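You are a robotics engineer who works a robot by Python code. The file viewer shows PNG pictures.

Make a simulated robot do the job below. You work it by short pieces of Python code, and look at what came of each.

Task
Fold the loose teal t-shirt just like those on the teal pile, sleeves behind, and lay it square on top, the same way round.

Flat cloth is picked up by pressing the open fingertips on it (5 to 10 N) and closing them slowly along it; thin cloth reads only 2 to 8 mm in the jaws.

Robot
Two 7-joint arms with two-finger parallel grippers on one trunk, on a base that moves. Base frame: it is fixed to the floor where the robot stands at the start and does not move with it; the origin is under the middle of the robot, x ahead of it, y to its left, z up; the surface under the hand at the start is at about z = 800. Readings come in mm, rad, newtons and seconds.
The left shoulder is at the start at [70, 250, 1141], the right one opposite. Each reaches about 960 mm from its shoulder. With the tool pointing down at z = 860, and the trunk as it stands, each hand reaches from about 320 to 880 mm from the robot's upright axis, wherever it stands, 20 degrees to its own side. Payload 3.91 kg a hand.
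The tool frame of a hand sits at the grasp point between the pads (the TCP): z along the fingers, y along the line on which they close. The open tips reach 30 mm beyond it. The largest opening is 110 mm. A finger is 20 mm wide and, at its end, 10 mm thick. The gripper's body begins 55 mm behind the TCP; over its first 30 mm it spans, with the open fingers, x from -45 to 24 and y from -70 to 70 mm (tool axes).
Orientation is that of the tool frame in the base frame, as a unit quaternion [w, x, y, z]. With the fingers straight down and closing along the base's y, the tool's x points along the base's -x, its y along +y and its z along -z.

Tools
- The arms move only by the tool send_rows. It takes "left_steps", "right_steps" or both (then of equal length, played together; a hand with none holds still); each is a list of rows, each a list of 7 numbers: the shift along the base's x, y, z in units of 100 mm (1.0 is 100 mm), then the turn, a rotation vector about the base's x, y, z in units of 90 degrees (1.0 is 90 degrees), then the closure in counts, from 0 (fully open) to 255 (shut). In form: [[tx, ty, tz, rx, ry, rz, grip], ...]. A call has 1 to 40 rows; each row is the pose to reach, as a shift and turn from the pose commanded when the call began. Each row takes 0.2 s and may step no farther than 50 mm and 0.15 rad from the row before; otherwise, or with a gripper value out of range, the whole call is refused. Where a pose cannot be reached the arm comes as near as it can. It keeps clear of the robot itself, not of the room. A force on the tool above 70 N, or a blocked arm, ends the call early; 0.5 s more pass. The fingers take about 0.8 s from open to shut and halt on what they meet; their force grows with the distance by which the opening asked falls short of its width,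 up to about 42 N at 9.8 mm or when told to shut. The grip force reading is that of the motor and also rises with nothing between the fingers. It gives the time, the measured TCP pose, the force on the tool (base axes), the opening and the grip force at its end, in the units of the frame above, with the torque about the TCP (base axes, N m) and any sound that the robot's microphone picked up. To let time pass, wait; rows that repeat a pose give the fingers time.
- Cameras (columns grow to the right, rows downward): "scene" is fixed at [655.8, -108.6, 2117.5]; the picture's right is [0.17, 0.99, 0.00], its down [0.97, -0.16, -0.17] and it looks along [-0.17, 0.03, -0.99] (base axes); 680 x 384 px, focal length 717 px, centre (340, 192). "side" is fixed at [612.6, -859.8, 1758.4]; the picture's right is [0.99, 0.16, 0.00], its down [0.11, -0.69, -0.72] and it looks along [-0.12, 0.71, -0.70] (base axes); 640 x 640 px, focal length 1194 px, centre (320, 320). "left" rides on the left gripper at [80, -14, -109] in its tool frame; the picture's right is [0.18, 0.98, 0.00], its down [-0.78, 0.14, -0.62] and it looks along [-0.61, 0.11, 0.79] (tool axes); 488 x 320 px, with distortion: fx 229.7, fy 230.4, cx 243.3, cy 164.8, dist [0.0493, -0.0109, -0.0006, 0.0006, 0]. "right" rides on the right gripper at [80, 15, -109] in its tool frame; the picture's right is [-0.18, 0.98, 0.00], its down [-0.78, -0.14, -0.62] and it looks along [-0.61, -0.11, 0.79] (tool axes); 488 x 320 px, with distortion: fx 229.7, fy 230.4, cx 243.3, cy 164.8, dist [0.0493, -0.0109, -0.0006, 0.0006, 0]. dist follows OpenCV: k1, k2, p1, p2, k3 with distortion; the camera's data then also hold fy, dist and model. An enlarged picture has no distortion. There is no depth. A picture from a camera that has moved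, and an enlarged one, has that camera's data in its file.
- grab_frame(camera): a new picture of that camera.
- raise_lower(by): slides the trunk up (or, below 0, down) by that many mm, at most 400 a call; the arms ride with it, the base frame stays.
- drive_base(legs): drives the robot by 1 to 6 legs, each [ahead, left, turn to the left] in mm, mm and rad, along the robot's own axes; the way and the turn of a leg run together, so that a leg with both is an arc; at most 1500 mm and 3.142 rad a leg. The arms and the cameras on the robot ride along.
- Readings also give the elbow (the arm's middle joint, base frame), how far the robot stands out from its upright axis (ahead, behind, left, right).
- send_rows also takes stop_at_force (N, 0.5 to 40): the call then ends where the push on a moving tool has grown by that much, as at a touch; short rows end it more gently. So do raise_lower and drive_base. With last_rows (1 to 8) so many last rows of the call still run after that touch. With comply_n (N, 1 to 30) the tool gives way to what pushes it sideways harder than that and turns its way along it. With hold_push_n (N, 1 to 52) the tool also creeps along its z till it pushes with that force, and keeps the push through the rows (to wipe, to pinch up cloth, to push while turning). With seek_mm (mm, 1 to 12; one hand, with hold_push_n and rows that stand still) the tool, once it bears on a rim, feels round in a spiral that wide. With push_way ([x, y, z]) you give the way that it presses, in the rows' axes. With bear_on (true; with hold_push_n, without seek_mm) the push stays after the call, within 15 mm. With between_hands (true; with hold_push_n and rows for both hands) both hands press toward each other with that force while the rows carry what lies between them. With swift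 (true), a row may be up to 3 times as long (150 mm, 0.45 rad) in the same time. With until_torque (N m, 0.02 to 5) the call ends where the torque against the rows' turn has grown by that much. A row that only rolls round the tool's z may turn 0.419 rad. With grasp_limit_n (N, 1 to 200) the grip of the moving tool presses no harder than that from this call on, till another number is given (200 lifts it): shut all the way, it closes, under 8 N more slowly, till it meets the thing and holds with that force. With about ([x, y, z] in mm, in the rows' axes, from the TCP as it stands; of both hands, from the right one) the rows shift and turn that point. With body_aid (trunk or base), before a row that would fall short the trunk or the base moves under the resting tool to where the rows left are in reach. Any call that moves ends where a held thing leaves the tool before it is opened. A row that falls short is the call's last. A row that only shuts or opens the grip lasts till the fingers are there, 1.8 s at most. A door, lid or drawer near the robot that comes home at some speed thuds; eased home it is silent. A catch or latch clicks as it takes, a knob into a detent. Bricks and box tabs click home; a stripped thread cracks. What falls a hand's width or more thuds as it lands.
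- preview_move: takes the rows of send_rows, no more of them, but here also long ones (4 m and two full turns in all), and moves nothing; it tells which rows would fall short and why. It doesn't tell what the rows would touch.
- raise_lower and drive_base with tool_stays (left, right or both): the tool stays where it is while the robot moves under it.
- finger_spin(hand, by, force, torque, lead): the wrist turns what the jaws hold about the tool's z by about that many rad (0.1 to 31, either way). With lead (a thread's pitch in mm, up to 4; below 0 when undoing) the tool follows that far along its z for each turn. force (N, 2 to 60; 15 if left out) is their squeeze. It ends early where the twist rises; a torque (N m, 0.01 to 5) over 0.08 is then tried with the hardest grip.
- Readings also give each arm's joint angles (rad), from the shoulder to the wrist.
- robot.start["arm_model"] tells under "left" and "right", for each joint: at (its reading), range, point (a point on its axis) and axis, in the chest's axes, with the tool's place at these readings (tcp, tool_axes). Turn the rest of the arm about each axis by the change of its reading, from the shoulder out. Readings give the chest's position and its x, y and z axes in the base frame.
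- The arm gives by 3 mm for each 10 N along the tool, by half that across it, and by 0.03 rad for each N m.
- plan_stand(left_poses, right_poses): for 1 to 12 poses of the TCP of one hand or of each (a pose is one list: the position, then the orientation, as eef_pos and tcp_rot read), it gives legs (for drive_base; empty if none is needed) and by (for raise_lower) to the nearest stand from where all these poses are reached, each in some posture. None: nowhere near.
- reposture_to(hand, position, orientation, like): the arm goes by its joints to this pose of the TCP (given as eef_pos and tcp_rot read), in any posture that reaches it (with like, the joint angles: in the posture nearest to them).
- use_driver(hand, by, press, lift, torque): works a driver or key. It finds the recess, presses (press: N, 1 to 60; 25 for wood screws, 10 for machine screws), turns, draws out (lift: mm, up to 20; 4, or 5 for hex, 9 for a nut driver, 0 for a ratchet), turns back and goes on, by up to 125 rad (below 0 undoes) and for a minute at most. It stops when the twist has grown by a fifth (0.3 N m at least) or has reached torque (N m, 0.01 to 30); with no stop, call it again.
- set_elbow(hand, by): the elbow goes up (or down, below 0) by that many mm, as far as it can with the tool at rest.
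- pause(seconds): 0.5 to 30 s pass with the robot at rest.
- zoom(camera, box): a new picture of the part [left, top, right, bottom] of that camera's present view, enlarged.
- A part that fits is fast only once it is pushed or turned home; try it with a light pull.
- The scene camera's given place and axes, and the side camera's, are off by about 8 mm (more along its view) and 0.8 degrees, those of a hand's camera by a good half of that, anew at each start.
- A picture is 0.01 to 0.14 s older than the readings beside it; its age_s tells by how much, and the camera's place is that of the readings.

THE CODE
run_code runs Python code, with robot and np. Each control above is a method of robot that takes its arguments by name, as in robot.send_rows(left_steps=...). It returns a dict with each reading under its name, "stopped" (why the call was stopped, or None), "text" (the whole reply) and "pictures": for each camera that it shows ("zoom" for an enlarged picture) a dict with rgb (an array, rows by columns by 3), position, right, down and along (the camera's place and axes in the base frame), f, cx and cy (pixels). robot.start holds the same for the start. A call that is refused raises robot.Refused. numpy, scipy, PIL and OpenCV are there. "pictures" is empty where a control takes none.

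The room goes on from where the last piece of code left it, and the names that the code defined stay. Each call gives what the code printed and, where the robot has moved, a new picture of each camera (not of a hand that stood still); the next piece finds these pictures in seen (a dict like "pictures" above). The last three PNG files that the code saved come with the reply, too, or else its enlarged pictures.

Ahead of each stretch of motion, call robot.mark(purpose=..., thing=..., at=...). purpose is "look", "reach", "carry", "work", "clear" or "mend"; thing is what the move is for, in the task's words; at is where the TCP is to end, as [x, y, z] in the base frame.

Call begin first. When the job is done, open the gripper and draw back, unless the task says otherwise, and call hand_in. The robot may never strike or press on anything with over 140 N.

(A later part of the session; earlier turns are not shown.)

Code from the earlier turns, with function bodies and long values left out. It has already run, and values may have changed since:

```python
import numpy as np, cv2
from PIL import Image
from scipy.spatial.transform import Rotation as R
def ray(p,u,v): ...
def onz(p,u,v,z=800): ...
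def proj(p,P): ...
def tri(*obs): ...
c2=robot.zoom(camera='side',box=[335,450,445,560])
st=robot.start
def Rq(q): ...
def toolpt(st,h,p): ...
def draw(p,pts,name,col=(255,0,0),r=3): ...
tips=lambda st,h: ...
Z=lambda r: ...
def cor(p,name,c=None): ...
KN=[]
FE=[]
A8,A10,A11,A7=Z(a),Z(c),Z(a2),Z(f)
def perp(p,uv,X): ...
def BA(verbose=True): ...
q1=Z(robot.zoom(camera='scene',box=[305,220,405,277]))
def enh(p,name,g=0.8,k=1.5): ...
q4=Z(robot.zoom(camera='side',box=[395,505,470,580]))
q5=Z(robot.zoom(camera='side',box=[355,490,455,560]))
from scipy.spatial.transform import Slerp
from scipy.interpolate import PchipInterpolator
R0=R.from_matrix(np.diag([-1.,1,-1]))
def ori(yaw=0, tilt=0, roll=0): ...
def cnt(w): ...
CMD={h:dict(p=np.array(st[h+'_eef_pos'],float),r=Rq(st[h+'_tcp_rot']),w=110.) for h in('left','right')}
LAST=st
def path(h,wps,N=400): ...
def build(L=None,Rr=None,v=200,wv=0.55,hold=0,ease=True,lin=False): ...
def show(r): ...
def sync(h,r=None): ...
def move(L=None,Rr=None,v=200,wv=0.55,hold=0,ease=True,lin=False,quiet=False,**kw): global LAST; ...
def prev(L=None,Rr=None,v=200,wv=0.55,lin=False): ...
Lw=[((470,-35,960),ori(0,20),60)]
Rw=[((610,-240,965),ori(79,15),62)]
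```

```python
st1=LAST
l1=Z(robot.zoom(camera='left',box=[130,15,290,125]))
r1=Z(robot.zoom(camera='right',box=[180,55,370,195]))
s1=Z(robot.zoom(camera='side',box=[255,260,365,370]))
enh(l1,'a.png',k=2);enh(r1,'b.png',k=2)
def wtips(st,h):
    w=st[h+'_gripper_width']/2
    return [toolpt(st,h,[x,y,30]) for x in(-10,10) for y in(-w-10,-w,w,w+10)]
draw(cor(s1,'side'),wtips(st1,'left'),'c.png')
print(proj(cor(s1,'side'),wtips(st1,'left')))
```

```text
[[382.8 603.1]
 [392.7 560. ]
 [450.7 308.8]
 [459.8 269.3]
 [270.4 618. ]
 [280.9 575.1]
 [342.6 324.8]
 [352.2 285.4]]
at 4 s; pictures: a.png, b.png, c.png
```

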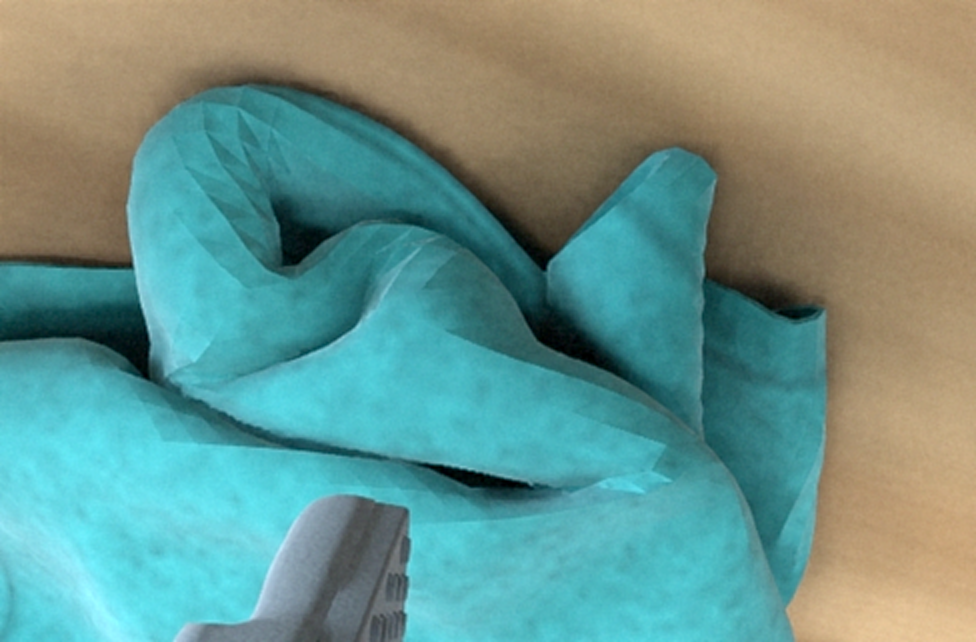

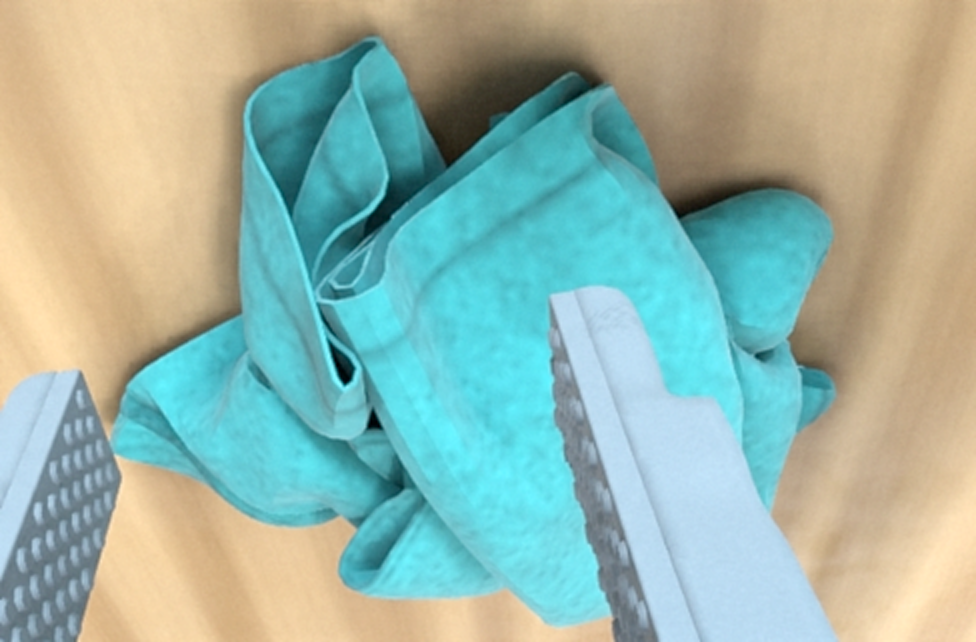

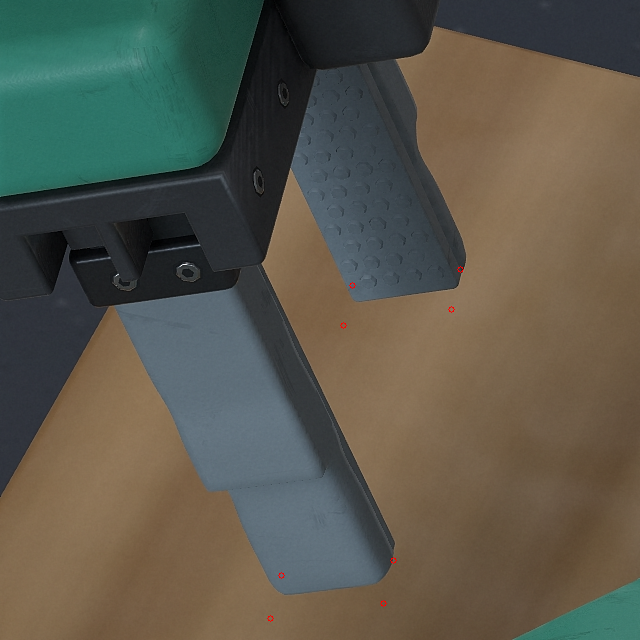

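```python
KN.append(('side',s1,(406,295),toolpt(st1,'left',[0,60.9/2,30]),3))
for j,uv in enumerate([(375,38),(248,103),(348,385),(113,447),(322,297),(345,580)]):
    FE[j][0].append(('right',r1,(uv[0]/2,uv[1]/2)))
FE.append(([('left',l1,(340,75)),('scene',q1,(545/1.5,72/1.5)),('right',r1,(417,192))],None,1.5))
FE.append(([('left',l1,(412,155)),('scene',q1,(716/1.5,175/1.5))],None,1.5))
FE.append(([('right',r1,(304,44)),('side',Z(c2),(190,487))],None,1.5))
FE.append(([('right',r1,(286,36)),('side',Z(c2),(228,525))],None,1.5))
sc=seen['scene'];sd=seen['side']
tc1=Z(robot.zoom(camera='scene',box=[440,138,530,189]));tc2=Z(robot.zoom(camera='side',box=[280,230,387,337]))
BA()
```

```text
scene [  1.7  -0.4  -0.5  -0.6   6.5 -10.2]
side [  0.8  -1.3   2.    1.1   4.3 -11.4]
left [ 0.3  4.6 21.6 -2.6  0.1  0.2]
right [ 3.9 -3.5  9.1  3.5  0.4 -2.2]
kn side [0.3 0.8 0.5]
kn side [ 0.3 -0.7 -1. ]
kn scene [-2.2  0.5  0.1]
kn side [-2.3 -1.3 -1. ]
(array([ 601.3, -209.1,  815.5]), [0.9, 1.0, 1.3, 0.9])
(array([ 634.8, -205.9,  815.3]), [0.2, 0.6, 0.0, 0.5])
(array([ 625.9, -166.1,  872.9]), [0.8, 0.5, 1.8, 2.1])
(array([ 725.3, -115.8,  818. ]), [1.1, 1.0, 1.6, 0.8])
(array([ 627. , -181.1,  860.4]), [2.9, 2.2, 1.5, 0.9])
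(array([659. , -90. , 872.3]), [0.7, 0.7, 0.5, 0.8])
(array([ 514.3, -307.1,  863.2]), [0.1, 0.1])
(array([504.8, -38.3, 808.1]), [1.3, 0.7, 0.7])
(array([528.6,  -9.4, 807.1]), [0.7, 0.7])
(array([ 552.4, -152.7,  780.3]), [0.3, 0.3])
(array([ 562.4, -192. ,  826.3]), [0.3, 0.3])
at 4 s; pictures: 029_zoom.png, 030_zoom.png
```

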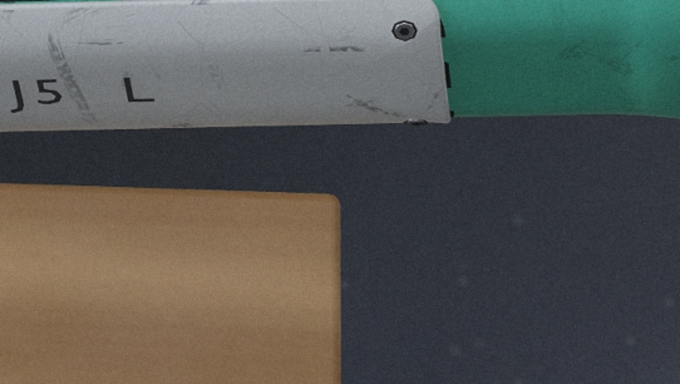

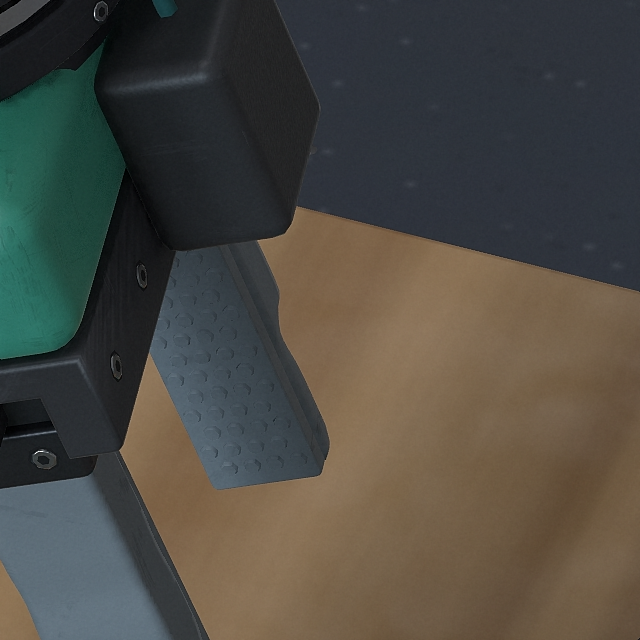

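```python
fl=Z(robot.zoom(camera='left',box=[165,85,335,196]));fr=Z(robot.zoom(camera='right',box=[155,100,325,211]))
for p,h,n in((fl,'left','a.png'),(fr,'right','b.png')):
    w=st1[h+'_gripper_width']/2
    pts=[toolpt(st1,h,[x,y,30]) for x in(-10,10) for y in(-w,w)]
    im=cv2.resize(p['rgb'],None,fx=2,fy=2,interpolation=cv2.INTER_CUBIC)
    uv=proj(p,pts)*2;print(h,uv)
    for u,v in uv: cv2.circle(im,(int(u),int(v)),4,(255,0,0),1)
    Image.fromarray(im).save(n)
```

```text
left [[196.8 321.3]
 [675.1 393.9]
 [207.8 174. ]
 [722.3 258.3]]
right [[276.7 305.5]
 [779.5 229.7]
 [228.9 169.2]
 [769.9  80.9]]
at 4 s; pictures: a.png, b.png
```

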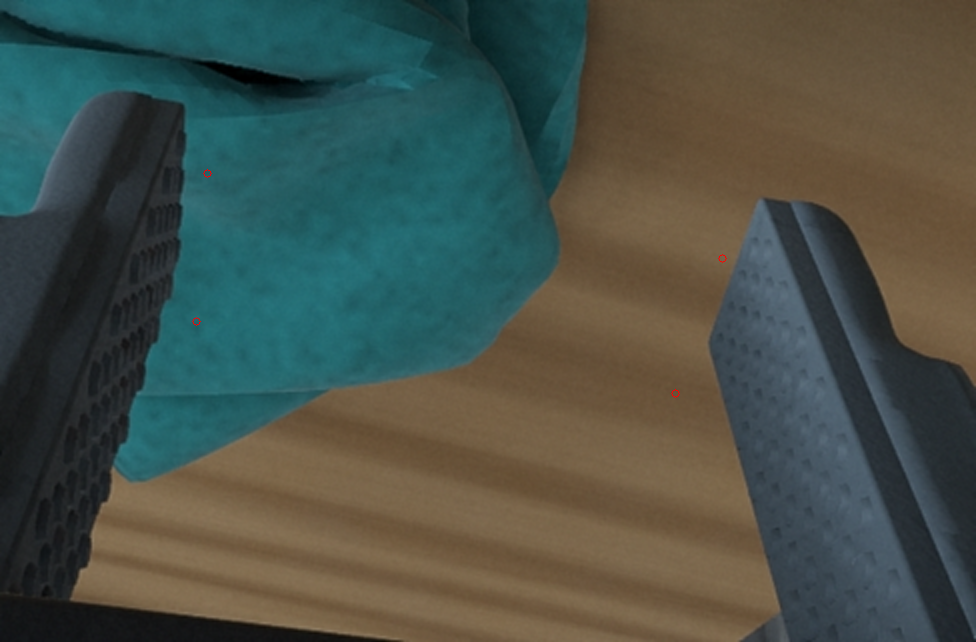

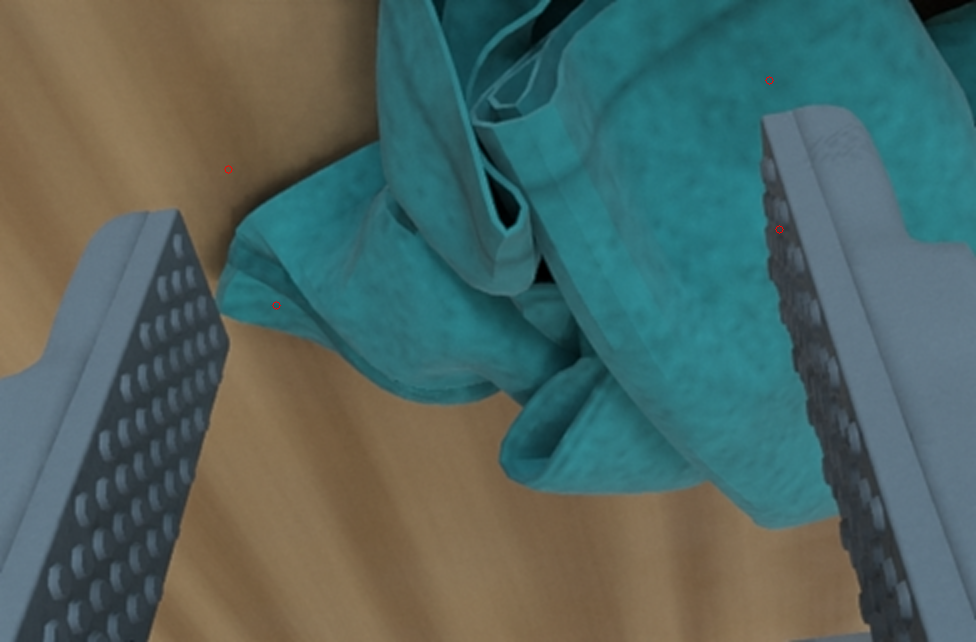

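```python
wl=st1['left_gripper_width']/2+1.75;wr=st1['right_gripper_width']/2+1.75
for p,h,uv,P in [(fl,'left',(183,104),[9.5,-wl,30]),(fl,'left',(763,199),[9.5,wl,30]),(fl,'left',(710,343),[-9.5,wl,30]),
                 (fr,'right',(178,210),[9.5,-wr,30]),(fr,'right',(229,345),[-9.5,-wr,30]),(fr,'right',(763,117),[9.5,wr,30])]:
    KN.append((h,p,(uv[0]/2,uv[1]/2),toolpt(st1,h,P),0.8))
FE.pop(9)
BA()
```

```text
scene [  1.7  -0.3  -1.1  -0.6   6.4 -11.5]
side [  0.7  -1.6  -1.1   0.5   4.  -10.8]
left [-0.7  4.7 10.6 -5.5  0.1  0.5]
right [ 3.4 -5.1  7.4  0.3 -0.6 -1.3]
kn side [0.4 1.4 1. ]
kn side [-0.1 -0.7 -1.1]
kn scene [-2.1  0.2  0. ]
kn side [-2.1 -1.  -0.7]
kn left [-0.1 -0.4 -0.1]
kn left [ 0.1 -0.   0.1]
kn left [-0.2  0.1 -0.1]
kn right [ 0.5 -0.2  0.1]
kn right [ 0.4 -0.4 -0.1]
kn right [-0.8  0.1  0. ]
(array([ 601.4, -209.2,  813.3]), [1.1, 1.2, 1.5, 1.3])
(array([ 635.1, -206. ,  813.3]), [0.3, 0.7, 0.3, 0.9])
(array([ 626.1, -166. ,  871.3]), [0.9, 0.5, 2.1, 2.5])
(array([ 725.9, -115.9,  816.9]), [1.4, 1.3, 1.3, 0.8])
(array([ 627.3, -181. ,  858.6]), [2.9, 2.1, 1.7, 1.3])
(array([659.3, -89.8, 871.3]), [0.5, 0.9, 0.4, 0.3])
(array([ 513.6, -307.4,  861.4]), [0.4, 0.4])
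(array([503.8, -38.6, 805.8]), [3.6, 1.6, 2.3])
(array([528.1,  -9.2, 802.2]), [0.5, 0.5])
(array([ 562.9, -200.7,  837. ]), [0.3, 0.3])
at 4 s; pictures: none, as the robot has not moved
```

```python
def tcp_for(tip,o): return np.array(tip,float)-o.apply([0,0,30])
oL=ori(-20,20);oR=ori(90,22)
pL=tcp_for((523,-28,815),oL);pR=tcp_for((619,-196,815),oR)
robot.mark(purpose='reach',thing='sleeve cuffs of the loose teal t-shirt',at=list(pL))
r=move([(pL-oL.apply([0,0,45]),oL,54),(pL,)],[(pR-oR.apply([0,0,45]),oR,56),(pR,)],v=130)
```

```text
left [511.9 -23.4 844.2] dp [-1.5  1.1  1. ] dr 0.003 F [0.  0.1 0.4] w 54.9 g 0.0 elb [ 459.   342.3 1166.2]
right [ 617.1 -206.5  843.6] dp [-1.9  0.7  0.8] dr 0.005 F [ 0.  -0.1  0.4] w 53.5 g 0.2 elb [ 358.  -527.  1121.2]
t 6.1 stopped None
at 6 s; pictures: scene, right, left, side
```

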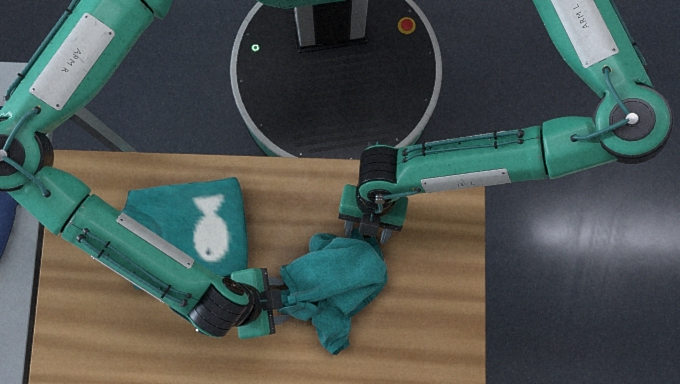

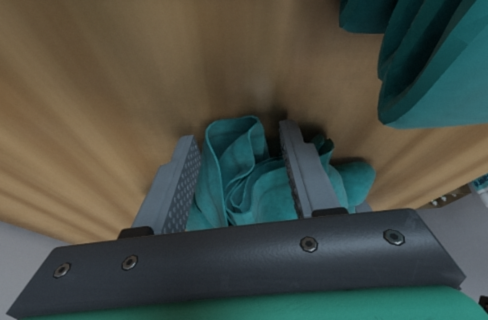

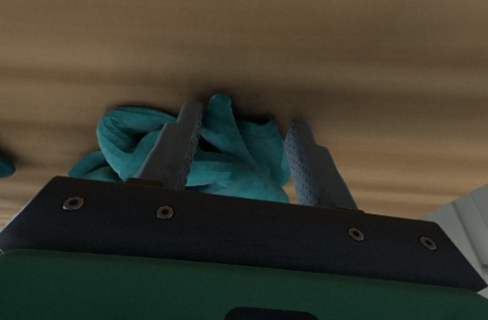

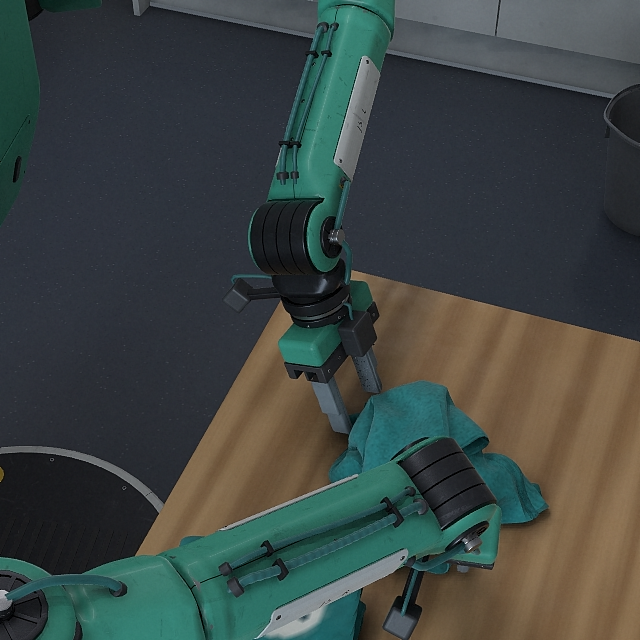

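```python
pe1=Z(robot.zoom(camera='right',box=[300,0,488,135]));enh(pe1,'a.png',k=2)
g1=Z(robot.zoom(camera='right',box=[170,100,380,235]));enh(g1,'b.png',k=2)
pile1=Z(robot.zoom(camera='scene',box=[95,165,295,278]));enh(pile1,'c.png',k=1.5)
```

```text
at 6 s; pictures: a.png, b.png, c.png
```

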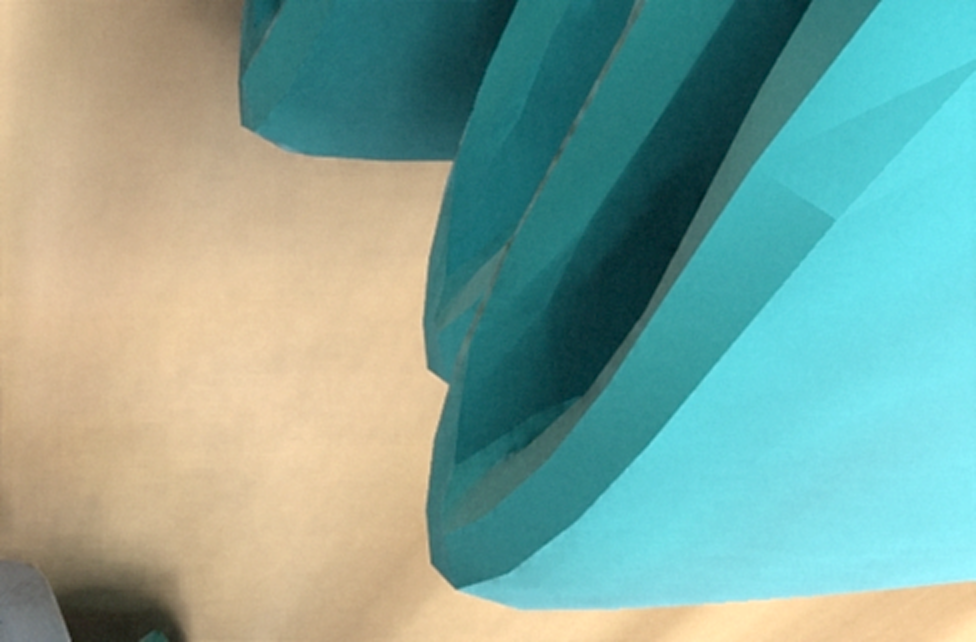

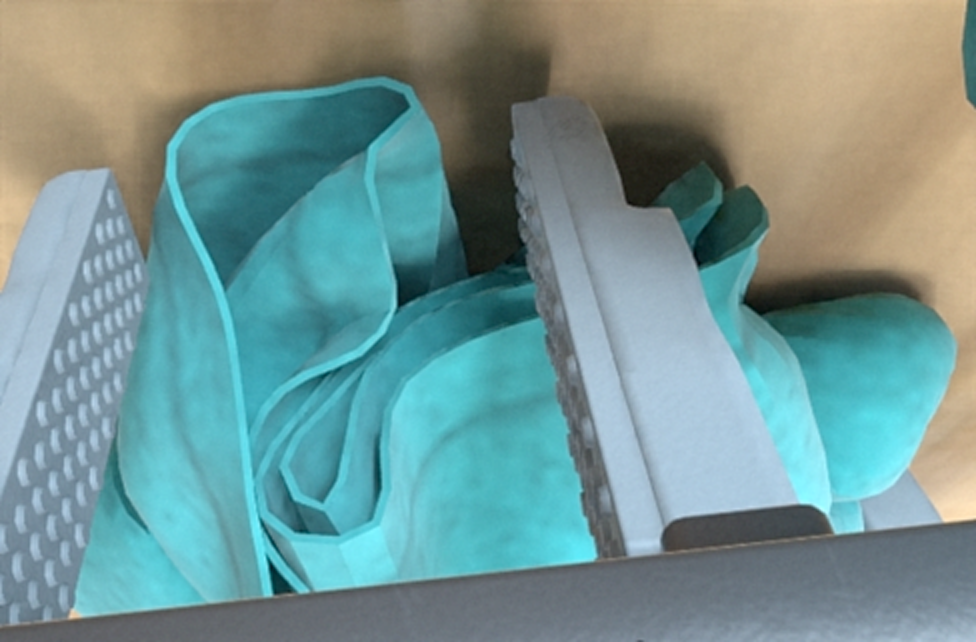

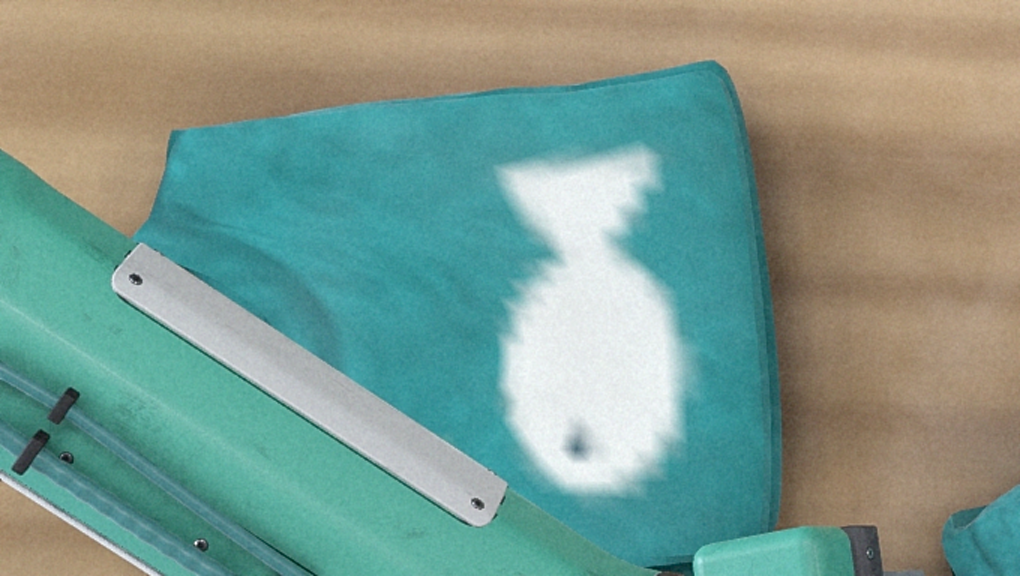

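```python
def still(hs,ws,**kw):
    global LAST
    r=robot.send_rows(**{h+'_steps':[[0,0,0,0,0,0,cnt(w)] for w in ws[h]] for h in hs},**kw);LAST=r
    for h in hs:
        CMD[h]['w']=ws[h][-1]
        if kw.get('hold_push_n') or r['stopped']: sync(h,r)
    show(r);return r
def lowtip(r,h):
    return min(p[2] for p in wtips(r,h))
robot.mark(purpose='reach',thing='sleeve cuffs of the loose teal t-shirt',at=list(pL+oL.apply([0,0,13])))
r=still(['left','right'],{'left':[54]*6,'right':[54]*6},hold_push_n=4)
print(r['text']);print(lowtip(r,'left'),lowtip(r,'right'))
```

```text
left [515.  -24.2 837.6] dp [0. 0. 0.] dr 0.000 F [0.1 0.1 0.3] w 54.9 g 0.0 elb [ 460.2  341.  1162. ]
right [ 617.8 -203.6  835.9] dp [0. 0. 0.] dr 0.000 F [-0.1  0.2  0.8] w 53.5 g 0.1 elb [ 360.  -524.9 1116.9]
t 7.8 stopped None
t: 7.8
left_eef_pos: [515.0, -24.2, 837.6]
left_tcp_rot: [0.17, 0.172, 0.97, -0.031]
left_force: [0.1, 0.1, 0.3]
left_mean force: [0.11, 0.03, 0.33]
left_ft_torque: [0.0, 0.03, 0.0]
left_gripper_width: 54.9
left_grip_force: 0.0
left_joint angles: [1.642, 0.276, -1.984, 1.932, 1.115, -1.112, 1.464]
left_elbow: [460.2, 341.0, 1162.0]
right_eef_pos: [617.8, -203.6, 835.9]
right_tcp_rot: [0.136, -0.693, 0.695, 0.136]
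right_force: [-0.1, 0.2, 0.8]
right_mean force: [0.1, -0.02, 0.28]
right_ft_torque: [-0.01, 0.01, 0.01]
right_gripper_width: 53.5
right_grip_force: 0.1
right_joint angles: [1.503, 0.805, -1.803, 1.625, 1.806, -1.019, -0.855]
right_elbow: [360.0, -524.9, 1116.9]
left joints allow a turn about the tool's z of: [4.712, -2.618]
right joints allow a turn about the tool's z of: [4.189, -2.094]
trunk travel left (down, up): [-576.0, 364.0]
robot x, y, heading: [0.5, 0.4, -0.002]
stands out: [680.0, 290.0, 410.0, 610.0]
chest position: [4.8, -1.0, 1141.4]
chest axes: [[1.0, 0.0, -0.0041], [0.0, 1.0, 0.001], [0.0041, -0.001, 1.0]]
805.9254307263994 804.3245870598421
at 8 s; pictures: scene, right, left, side
```

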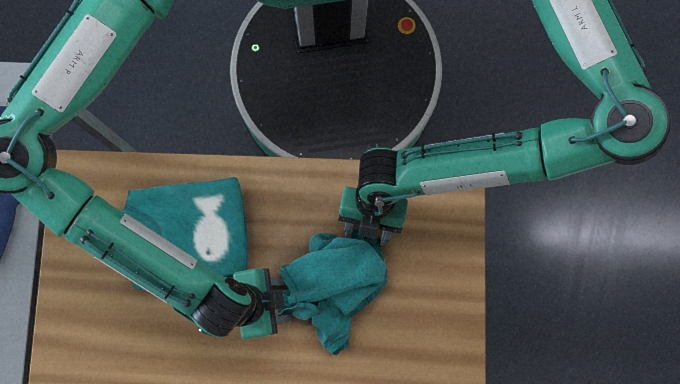

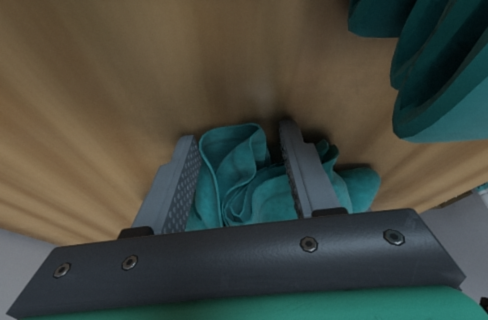

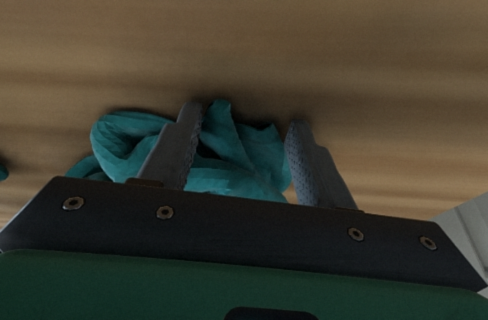

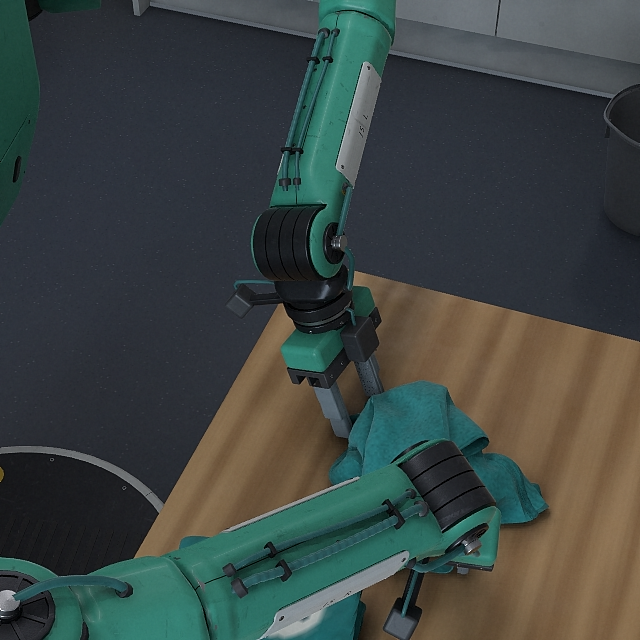

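```python
r=still(['left','right'],{'left':[54]*7,'right':[54]*7},hold_push_n=5)
print(lowtip(r,'left'),lowtip(r,'right'))
if min(r['left_force'][2],r['right_force'][2])>1.5:
    ws=list(np.linspace(46,0,7))+[0,0]
    r=still(['left','right'],{'left':ws,'right':ws})
```

```text
left [515.8 -24.4 834. ] dp [0. 0. 0.] dr 0.000 F [-1.9  2.4  5.6] w 51.4 g 0.0 elb [ 460.   341.1 1158. ]
right [ 617.5 -203.3  835.8] dp [0. 0. 0.] dr 0.000 F [ 1.1 -1.3  2.8] w 53.9 g 0.2 elb [ 360.  -524.9 1116.9]
t 10.0 stopped None
802.2880083670702 804.2104923524618
left [515.7 -25.3 834.3] dp [-0.1 -0.9  0.3] dr 0.007 F [-1.9  0.3  5.7] w 4.5 g 36.3 elb [ 459.9  340.  1157.9]
right [ 617.1 -203.6  835.5] dp [-0.4 -0.3 -0.3] dr 0.007 F [ 0.7 -1.1  5.3] w 4.5 g 9.0 elb [ 360.2 -524.9 1115.8]
t 27.0 stopped None
at 27 s; pictures: scene, right, left, side
```

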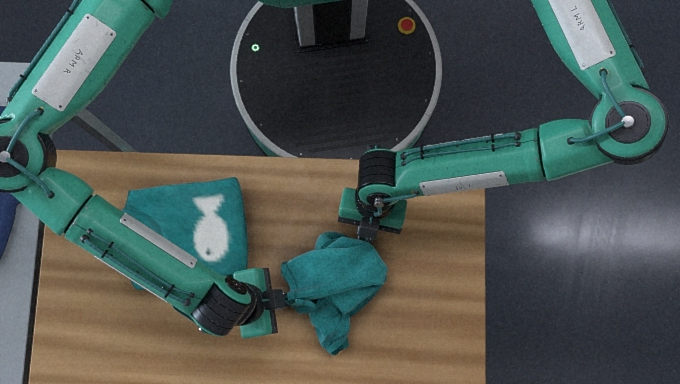

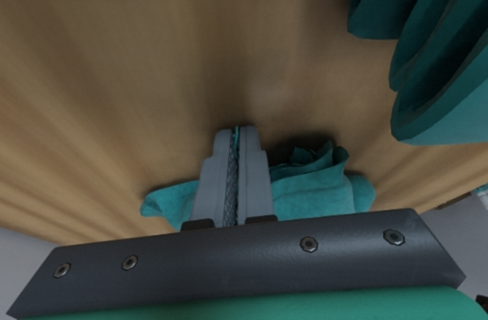

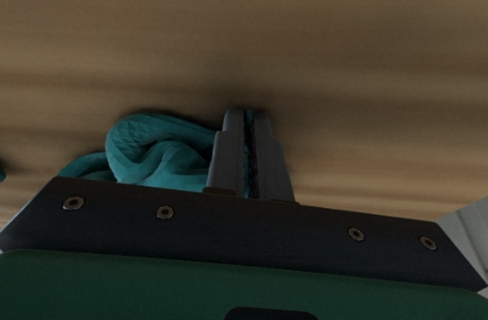

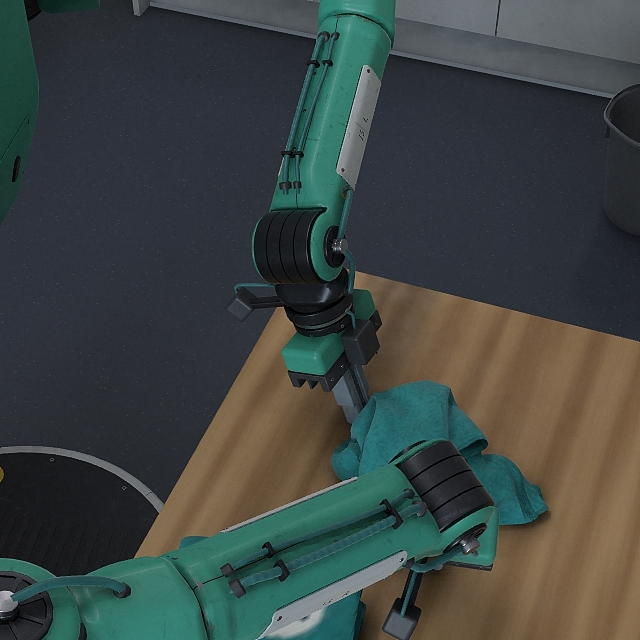

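```python
robot.mark(purpose='work',thing='loose teal t-shirt (lift by the sleeves to shake it out)',at=[580,80,1080])
Lw=[((515,-15,900),ori(-25,20)),((580,80,1080),ori(-70,20))]
Rw=[((620,-208,900),ori(90,22)),((625,-225,1080),ori(90,20))]
r=move(Lw,Rw,v=160)
```

```text
left [ 580.9   79.5 1078.4] dp [ 0.9 -0.5 -1.6] dr 0.003 F [-0.2 -0.2 -0.3] w 4.2 g 35.6 elb [ 387.1  471.9 1244. ]
right [ 625.5 -224.2 1078.4] dp [ 0.5  0.8 -1.6] dr 0.006 F [0.  0.1 0.1] w 4.5 g 8.1 elb [ 344.9 -530.9 1217. ]
t 29.9 stopped None
at 30 s; pictures: scene, right, left, side
```

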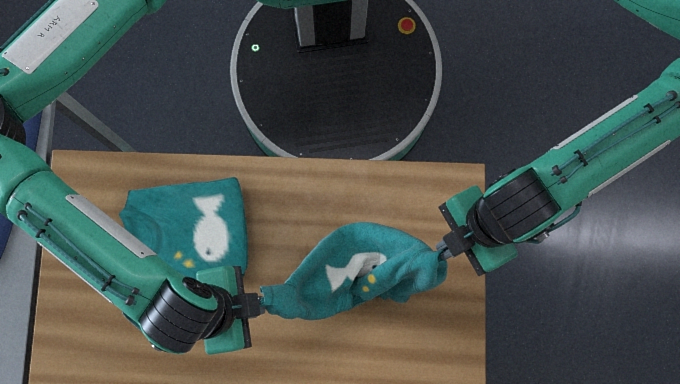

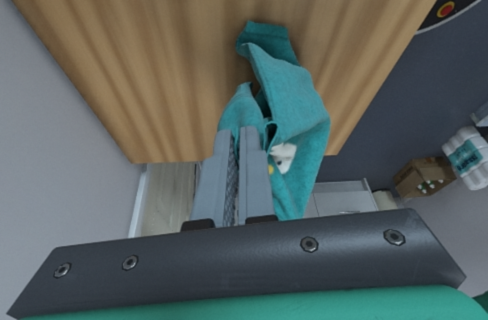

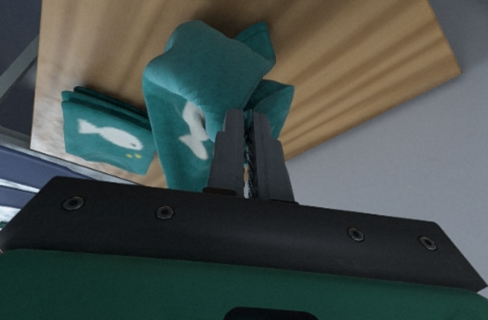

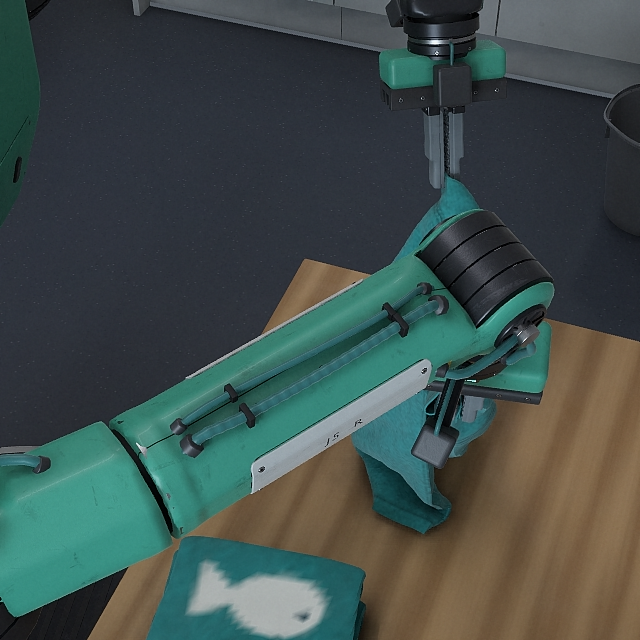

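```python
print(LAST['text'])
a=Z(robot.zoom(camera='scene',box=[245,205,465,335]));enh(a,'a.png')
b=Z(robot.zoom(camera='right',box=[120,10,440,225]));enh(b,'b.png',k=2)
c=Z(robot.zoom(camera='left',box=[60,5,360,200]));enh(c,'c.png',k=2)
```

```text
t: 29.9
left_eef_pos: [580.9, 79.5, 1078.4]
left_tcp_rot: [0.142, 0.564, 0.808, -0.099]
left_force: [-0.2, -0.2, -0.3]
left_ft_torque: [0.02, -0.01, 0.08]
left_gripper_width: 4.2
left_grip_force: 35.6
left_joint angles: [1.89, 0.637, -1.672, 1.805, 1.859, -1.25, -0.065]
left_elbow: [387.1, 471.9, 1244.0]
right_eef_pos: [625.5, -224.2, 1078.4]
right_tcp_rot: [-0.121, 0.697, -0.695, -0.125]
right_force: [0.0, 0.1, 0.1]
right_ft_torque: [-0.02, 0.02, 0.0]
right_gripper_width: 4.5
right_grip_force: 8.1
right_joint angles: [1.847, 0.829, -1.662, 1.6, 2.009, -1.436, -0.803]
right_elbow: [344.9, -530.9, 1217.0]
left joints allow a turn about the tool's z of: [2.967, -3.491]
right joints allow a turn about the tool's z of: [4.189, -2.269]
trunk travel left (down, up): [-576.0, 364.0]
robot x, y, heading: [0.5, 0.4, -0.002]
stands out: [680.0, 290.0, 540.0, 610.0]
chest position: [4.6, -0.7, 1140.4]
chest axes: [[1.0, 0.0, -0.0041], [0.0, 1.0, 0.0007], [0.0041, -0.0007, 1.0]]
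at 31 s; pictures: a.png, b.png, c.png
```

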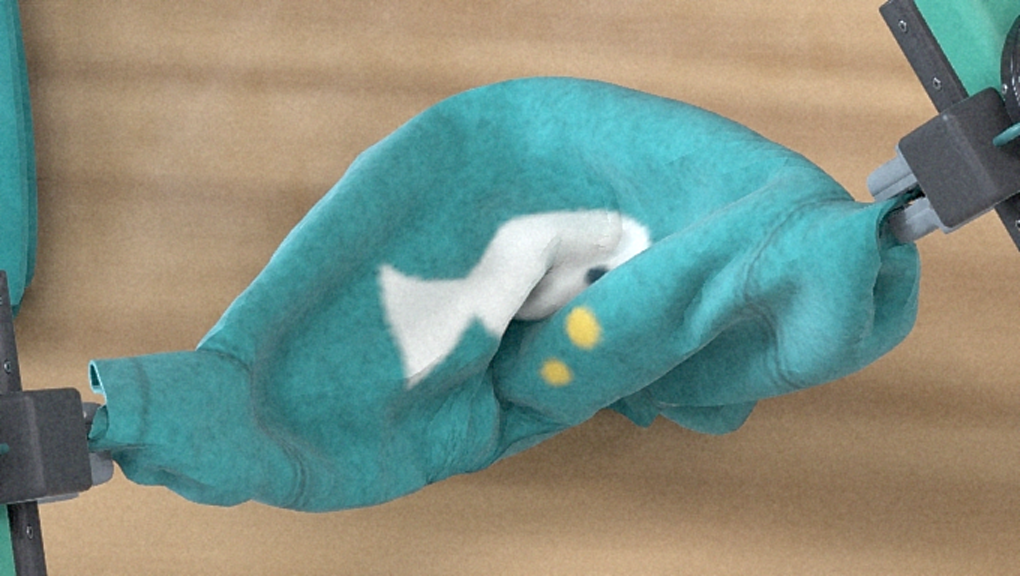

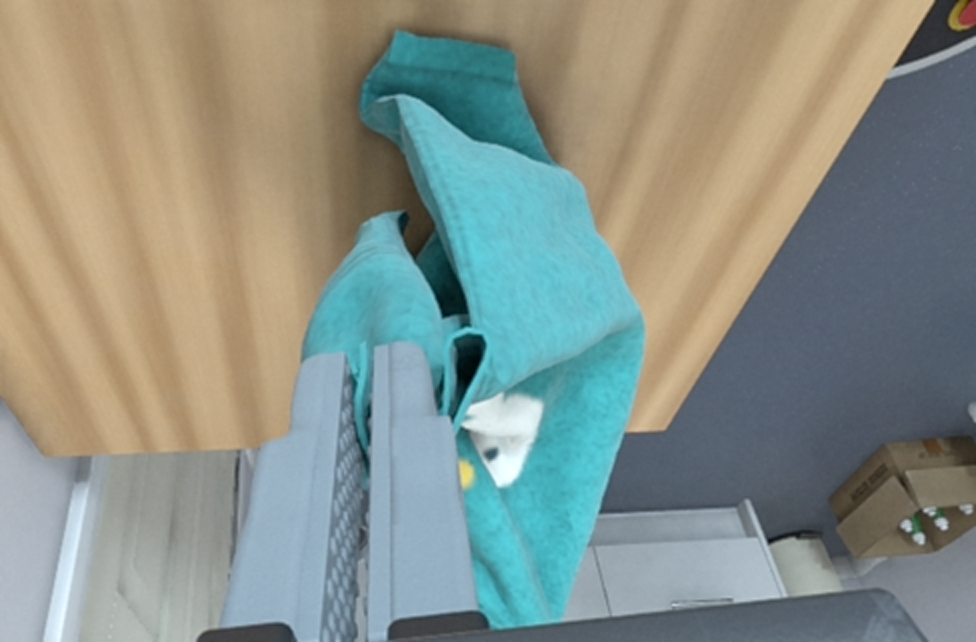

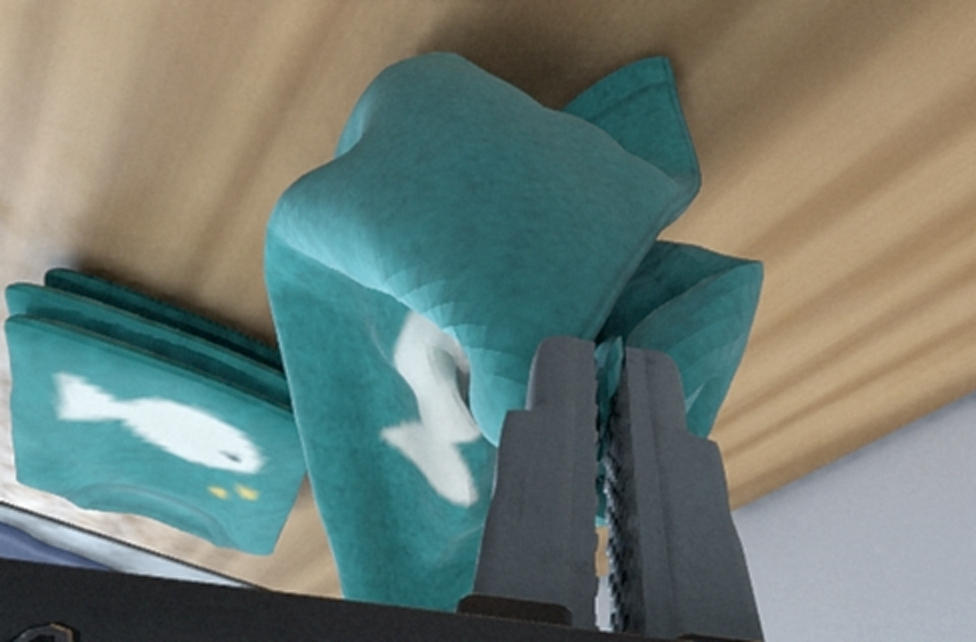

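```python
TA=np.array([422.,207.]);TYAW=-11.3
TU=np.array([-np.sin(np.radians(TYAW)),np.cos(np.radians(TYAW))]);TV=np.array([np.cos(np.radians(TYAW)),np.sin(np.radians(TYAW))])
def T(u,v,z): return np.r_[TA+u*TU+v*TV,z]
def toT(P): P=np.array(P,float);return np.array([(P[:2]-TA)@TU,(P[:2]-TA)@TV,P[2]])
print(toT(CMD['left']['p']),toT(CMD['right']['p']))
Lw=[(T(-65,260,1170),ori(-85,20)),(T(-42,380,1200),ori(-101,20))]
Rw=[(T(-388,320,1170),ori(84,20)),(T(-388,380,1200),ori(79,20))]
p=prev(Lw,Rw)
robot.mark(purpose='work',thing='loose teal t-shirt (spread it by the sleeves)',at=list(Lw[-1][0]))
if 'every row' in p['text']: r=move(Lw,Rw,v=160)
```

```text
[ -93.6  179.8 1080. ] [-383.8  283.7 1080. ]
9 rows: every row is in reach
left [ 789.9   91.1 1199.8] dp [ 3.5 -0.3 -0.2] dr 0.009 F [ 0.   0.  -0.2] w 4.2 g 35.2 elb [ 449.  225. 1267.]
right [ 719.1 -247.  1198.4] dp [ 0.5  0.9 -1.6] dr 0.003 F [0.3 0.2 0.1] w 4.5 g 8.8 elb [ 382.8 -465.1 1269. ]
t 33.2 stopped None
at 33 s; pictures: scene, right, left, side
```

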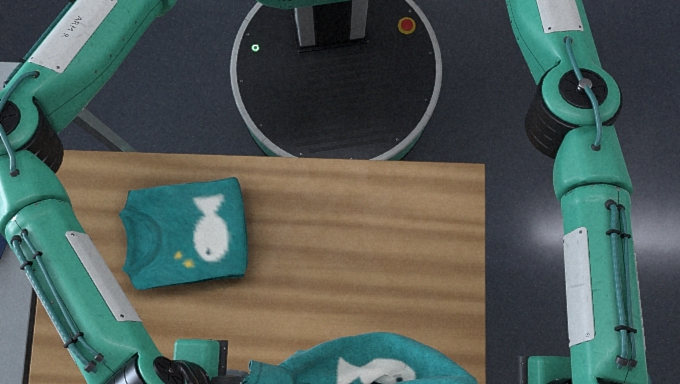

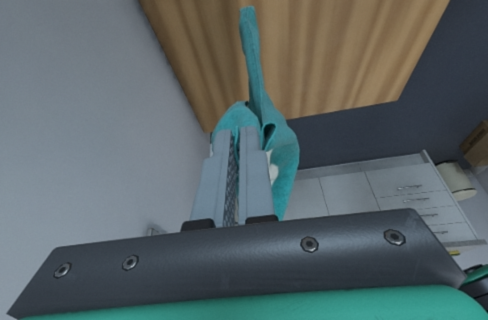

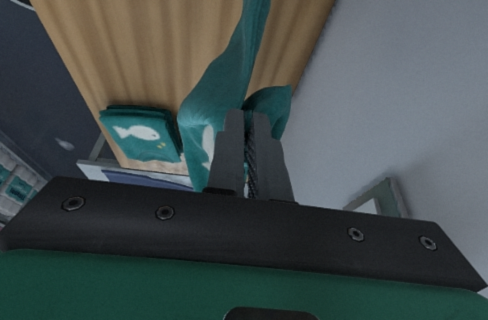

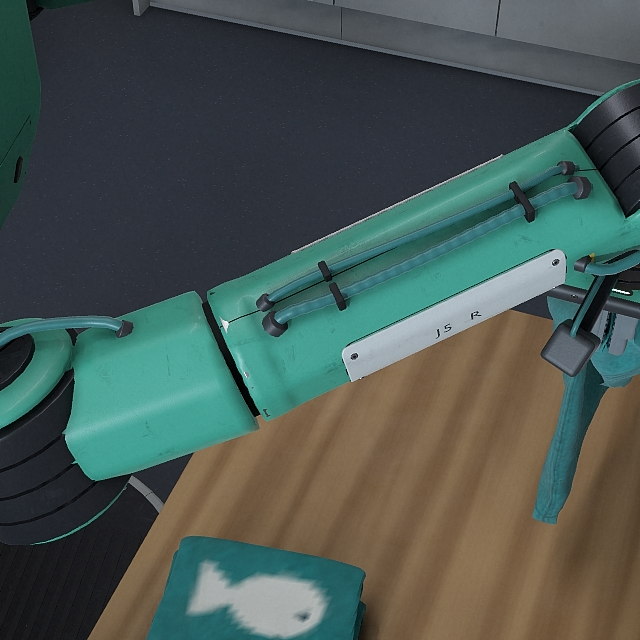

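```python
pile2=Z(robot.zoom(camera='scene',box=[70,168,300,298]));enh(pile2,'a.png')
b=Z(robot.zoom(camera='side',box=[420,300,640,540]));enh(b,'b.png',k=1.5)
c=Z(robot.zoom(camera='left',box=[80,0,380,200]));enh(c,'c.png',k=2)
hang=dict(seen)
```

```text
at 36 s; pictures: a.png, b.png, c.png
```

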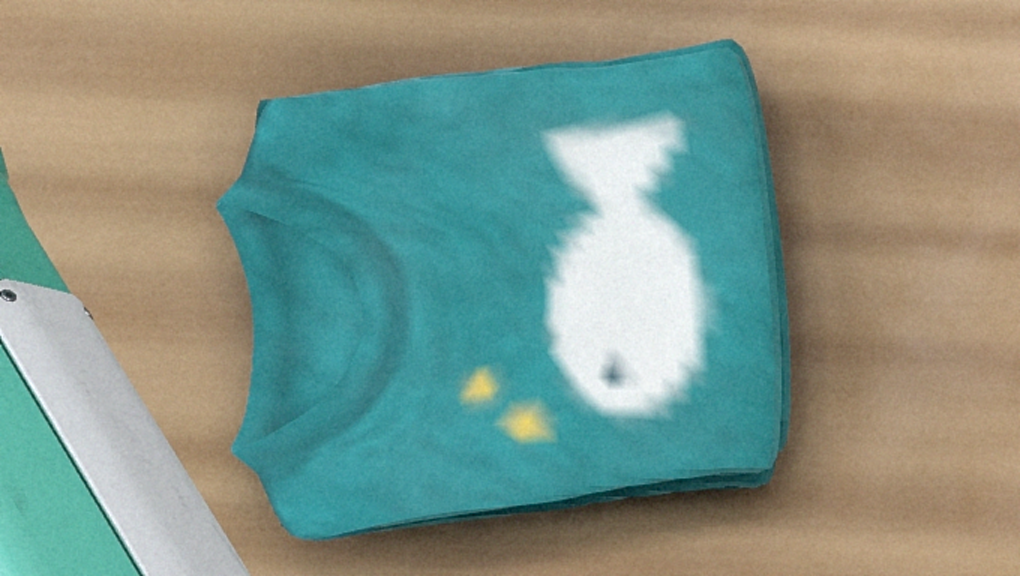

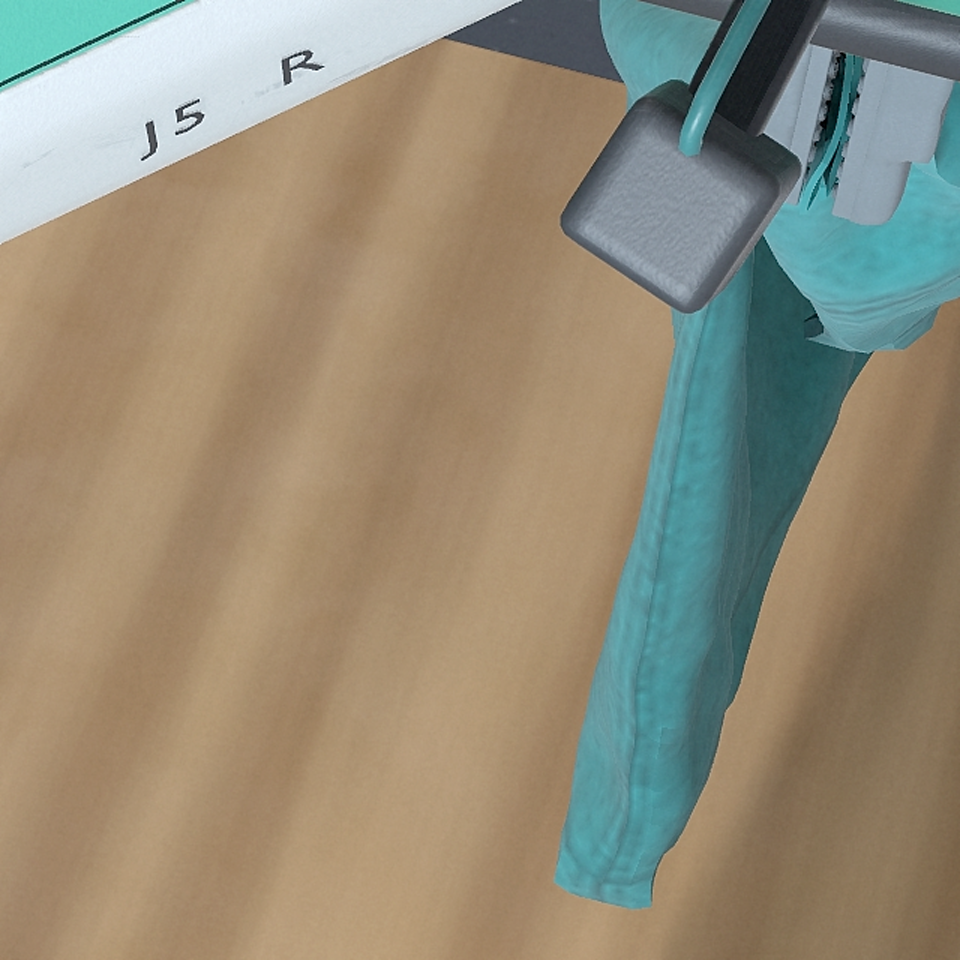

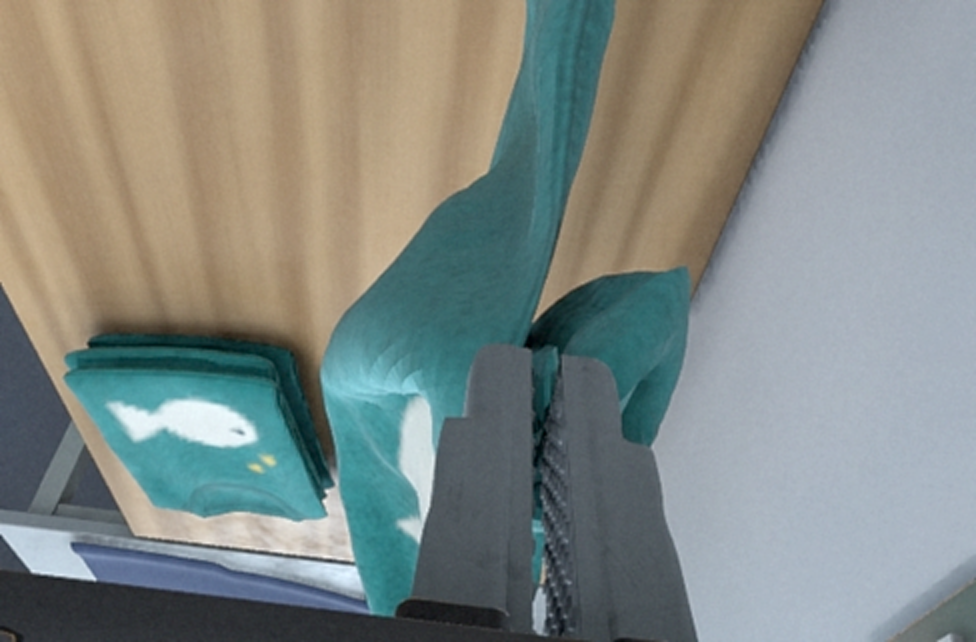

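```python
X,e=tri((cor(b,'side'),605/1.5,895/1.5),(cor(hang['right'],'right'),248,7));print('hem corner',X,toT(X),e)
pc=cor(pile2,'scene')
PILE={k:onz(pc,u/1.5,v/1.5,863) for k,(u,v) in dict(sh_near=(260,100),hps_near=(218,206),hps_far=(232,450),sh_far=(295,537),fold_far=(775,468),fold_near=(745,48),fold_mid=(778,270),eye=(615,372)).items()}
for k,v in PILE.items(): print(k,v,toT(v))
robot.mark(purpose='work',thing='loose teal t-shirt (spread it by the sleeves)',at=list(T(-22,380,1200)))
r=move([(T(-22,380,1200),)],[(T(-410,380,1200),)],v=25,ease=False,stop_at_force=1.5)
print(toT(CMD['left']['p']),toT(CMD['right']['p']))
```

```text
hem corner [ 717.6 -177.   869. ] [-318.6  365.1  869. ] [3.8, 3.8]
sh_near [ 384.1 -433.3  863. ] [-635.3   88.3  863. ]
hps_near [ 424.1 -454.4  863. ] [-648.1  131.7  863. ]
hps_far [ 521.4 -459.   863. ] [-633.7  227.9  863. ]
sh_far [ 558.9 -438.3  863. ] [-606.   260.7  863. ]
fold_far [ 561.5 -249.4  863. ] [-420.2  226.2  863. ]
fold_near [ 393.  -238.8  863. ] [-442.9   58.9  863. ]
fold_mid [ 484.  -237.8  863. ] [-424.  148.  863.]
eye [ 514.2 -306.7  863. ] [-485.7  191.1  863. ]
left [ 792.9  110.  1198.6] dp [ 2.6 -1.  -1.4] dr 0.007 F [ 0.  -0.4 -0.4] w 4.2 g 34.8 elb [ 449.8  233.  1265.9]
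right [ 714.8 -269.2 1198.1] dp [ 0.5  0.3 -1.9] dr 0.003 F [0.3 0.4 0. ] w 4.5 g 8.2 elb [ 375. -477. 1267.]
t 37.8 stopped None
[ -22.  380. 1200.] [-410.  380. 1200.]
at 38 s; pictures: scene, right, left, side
```

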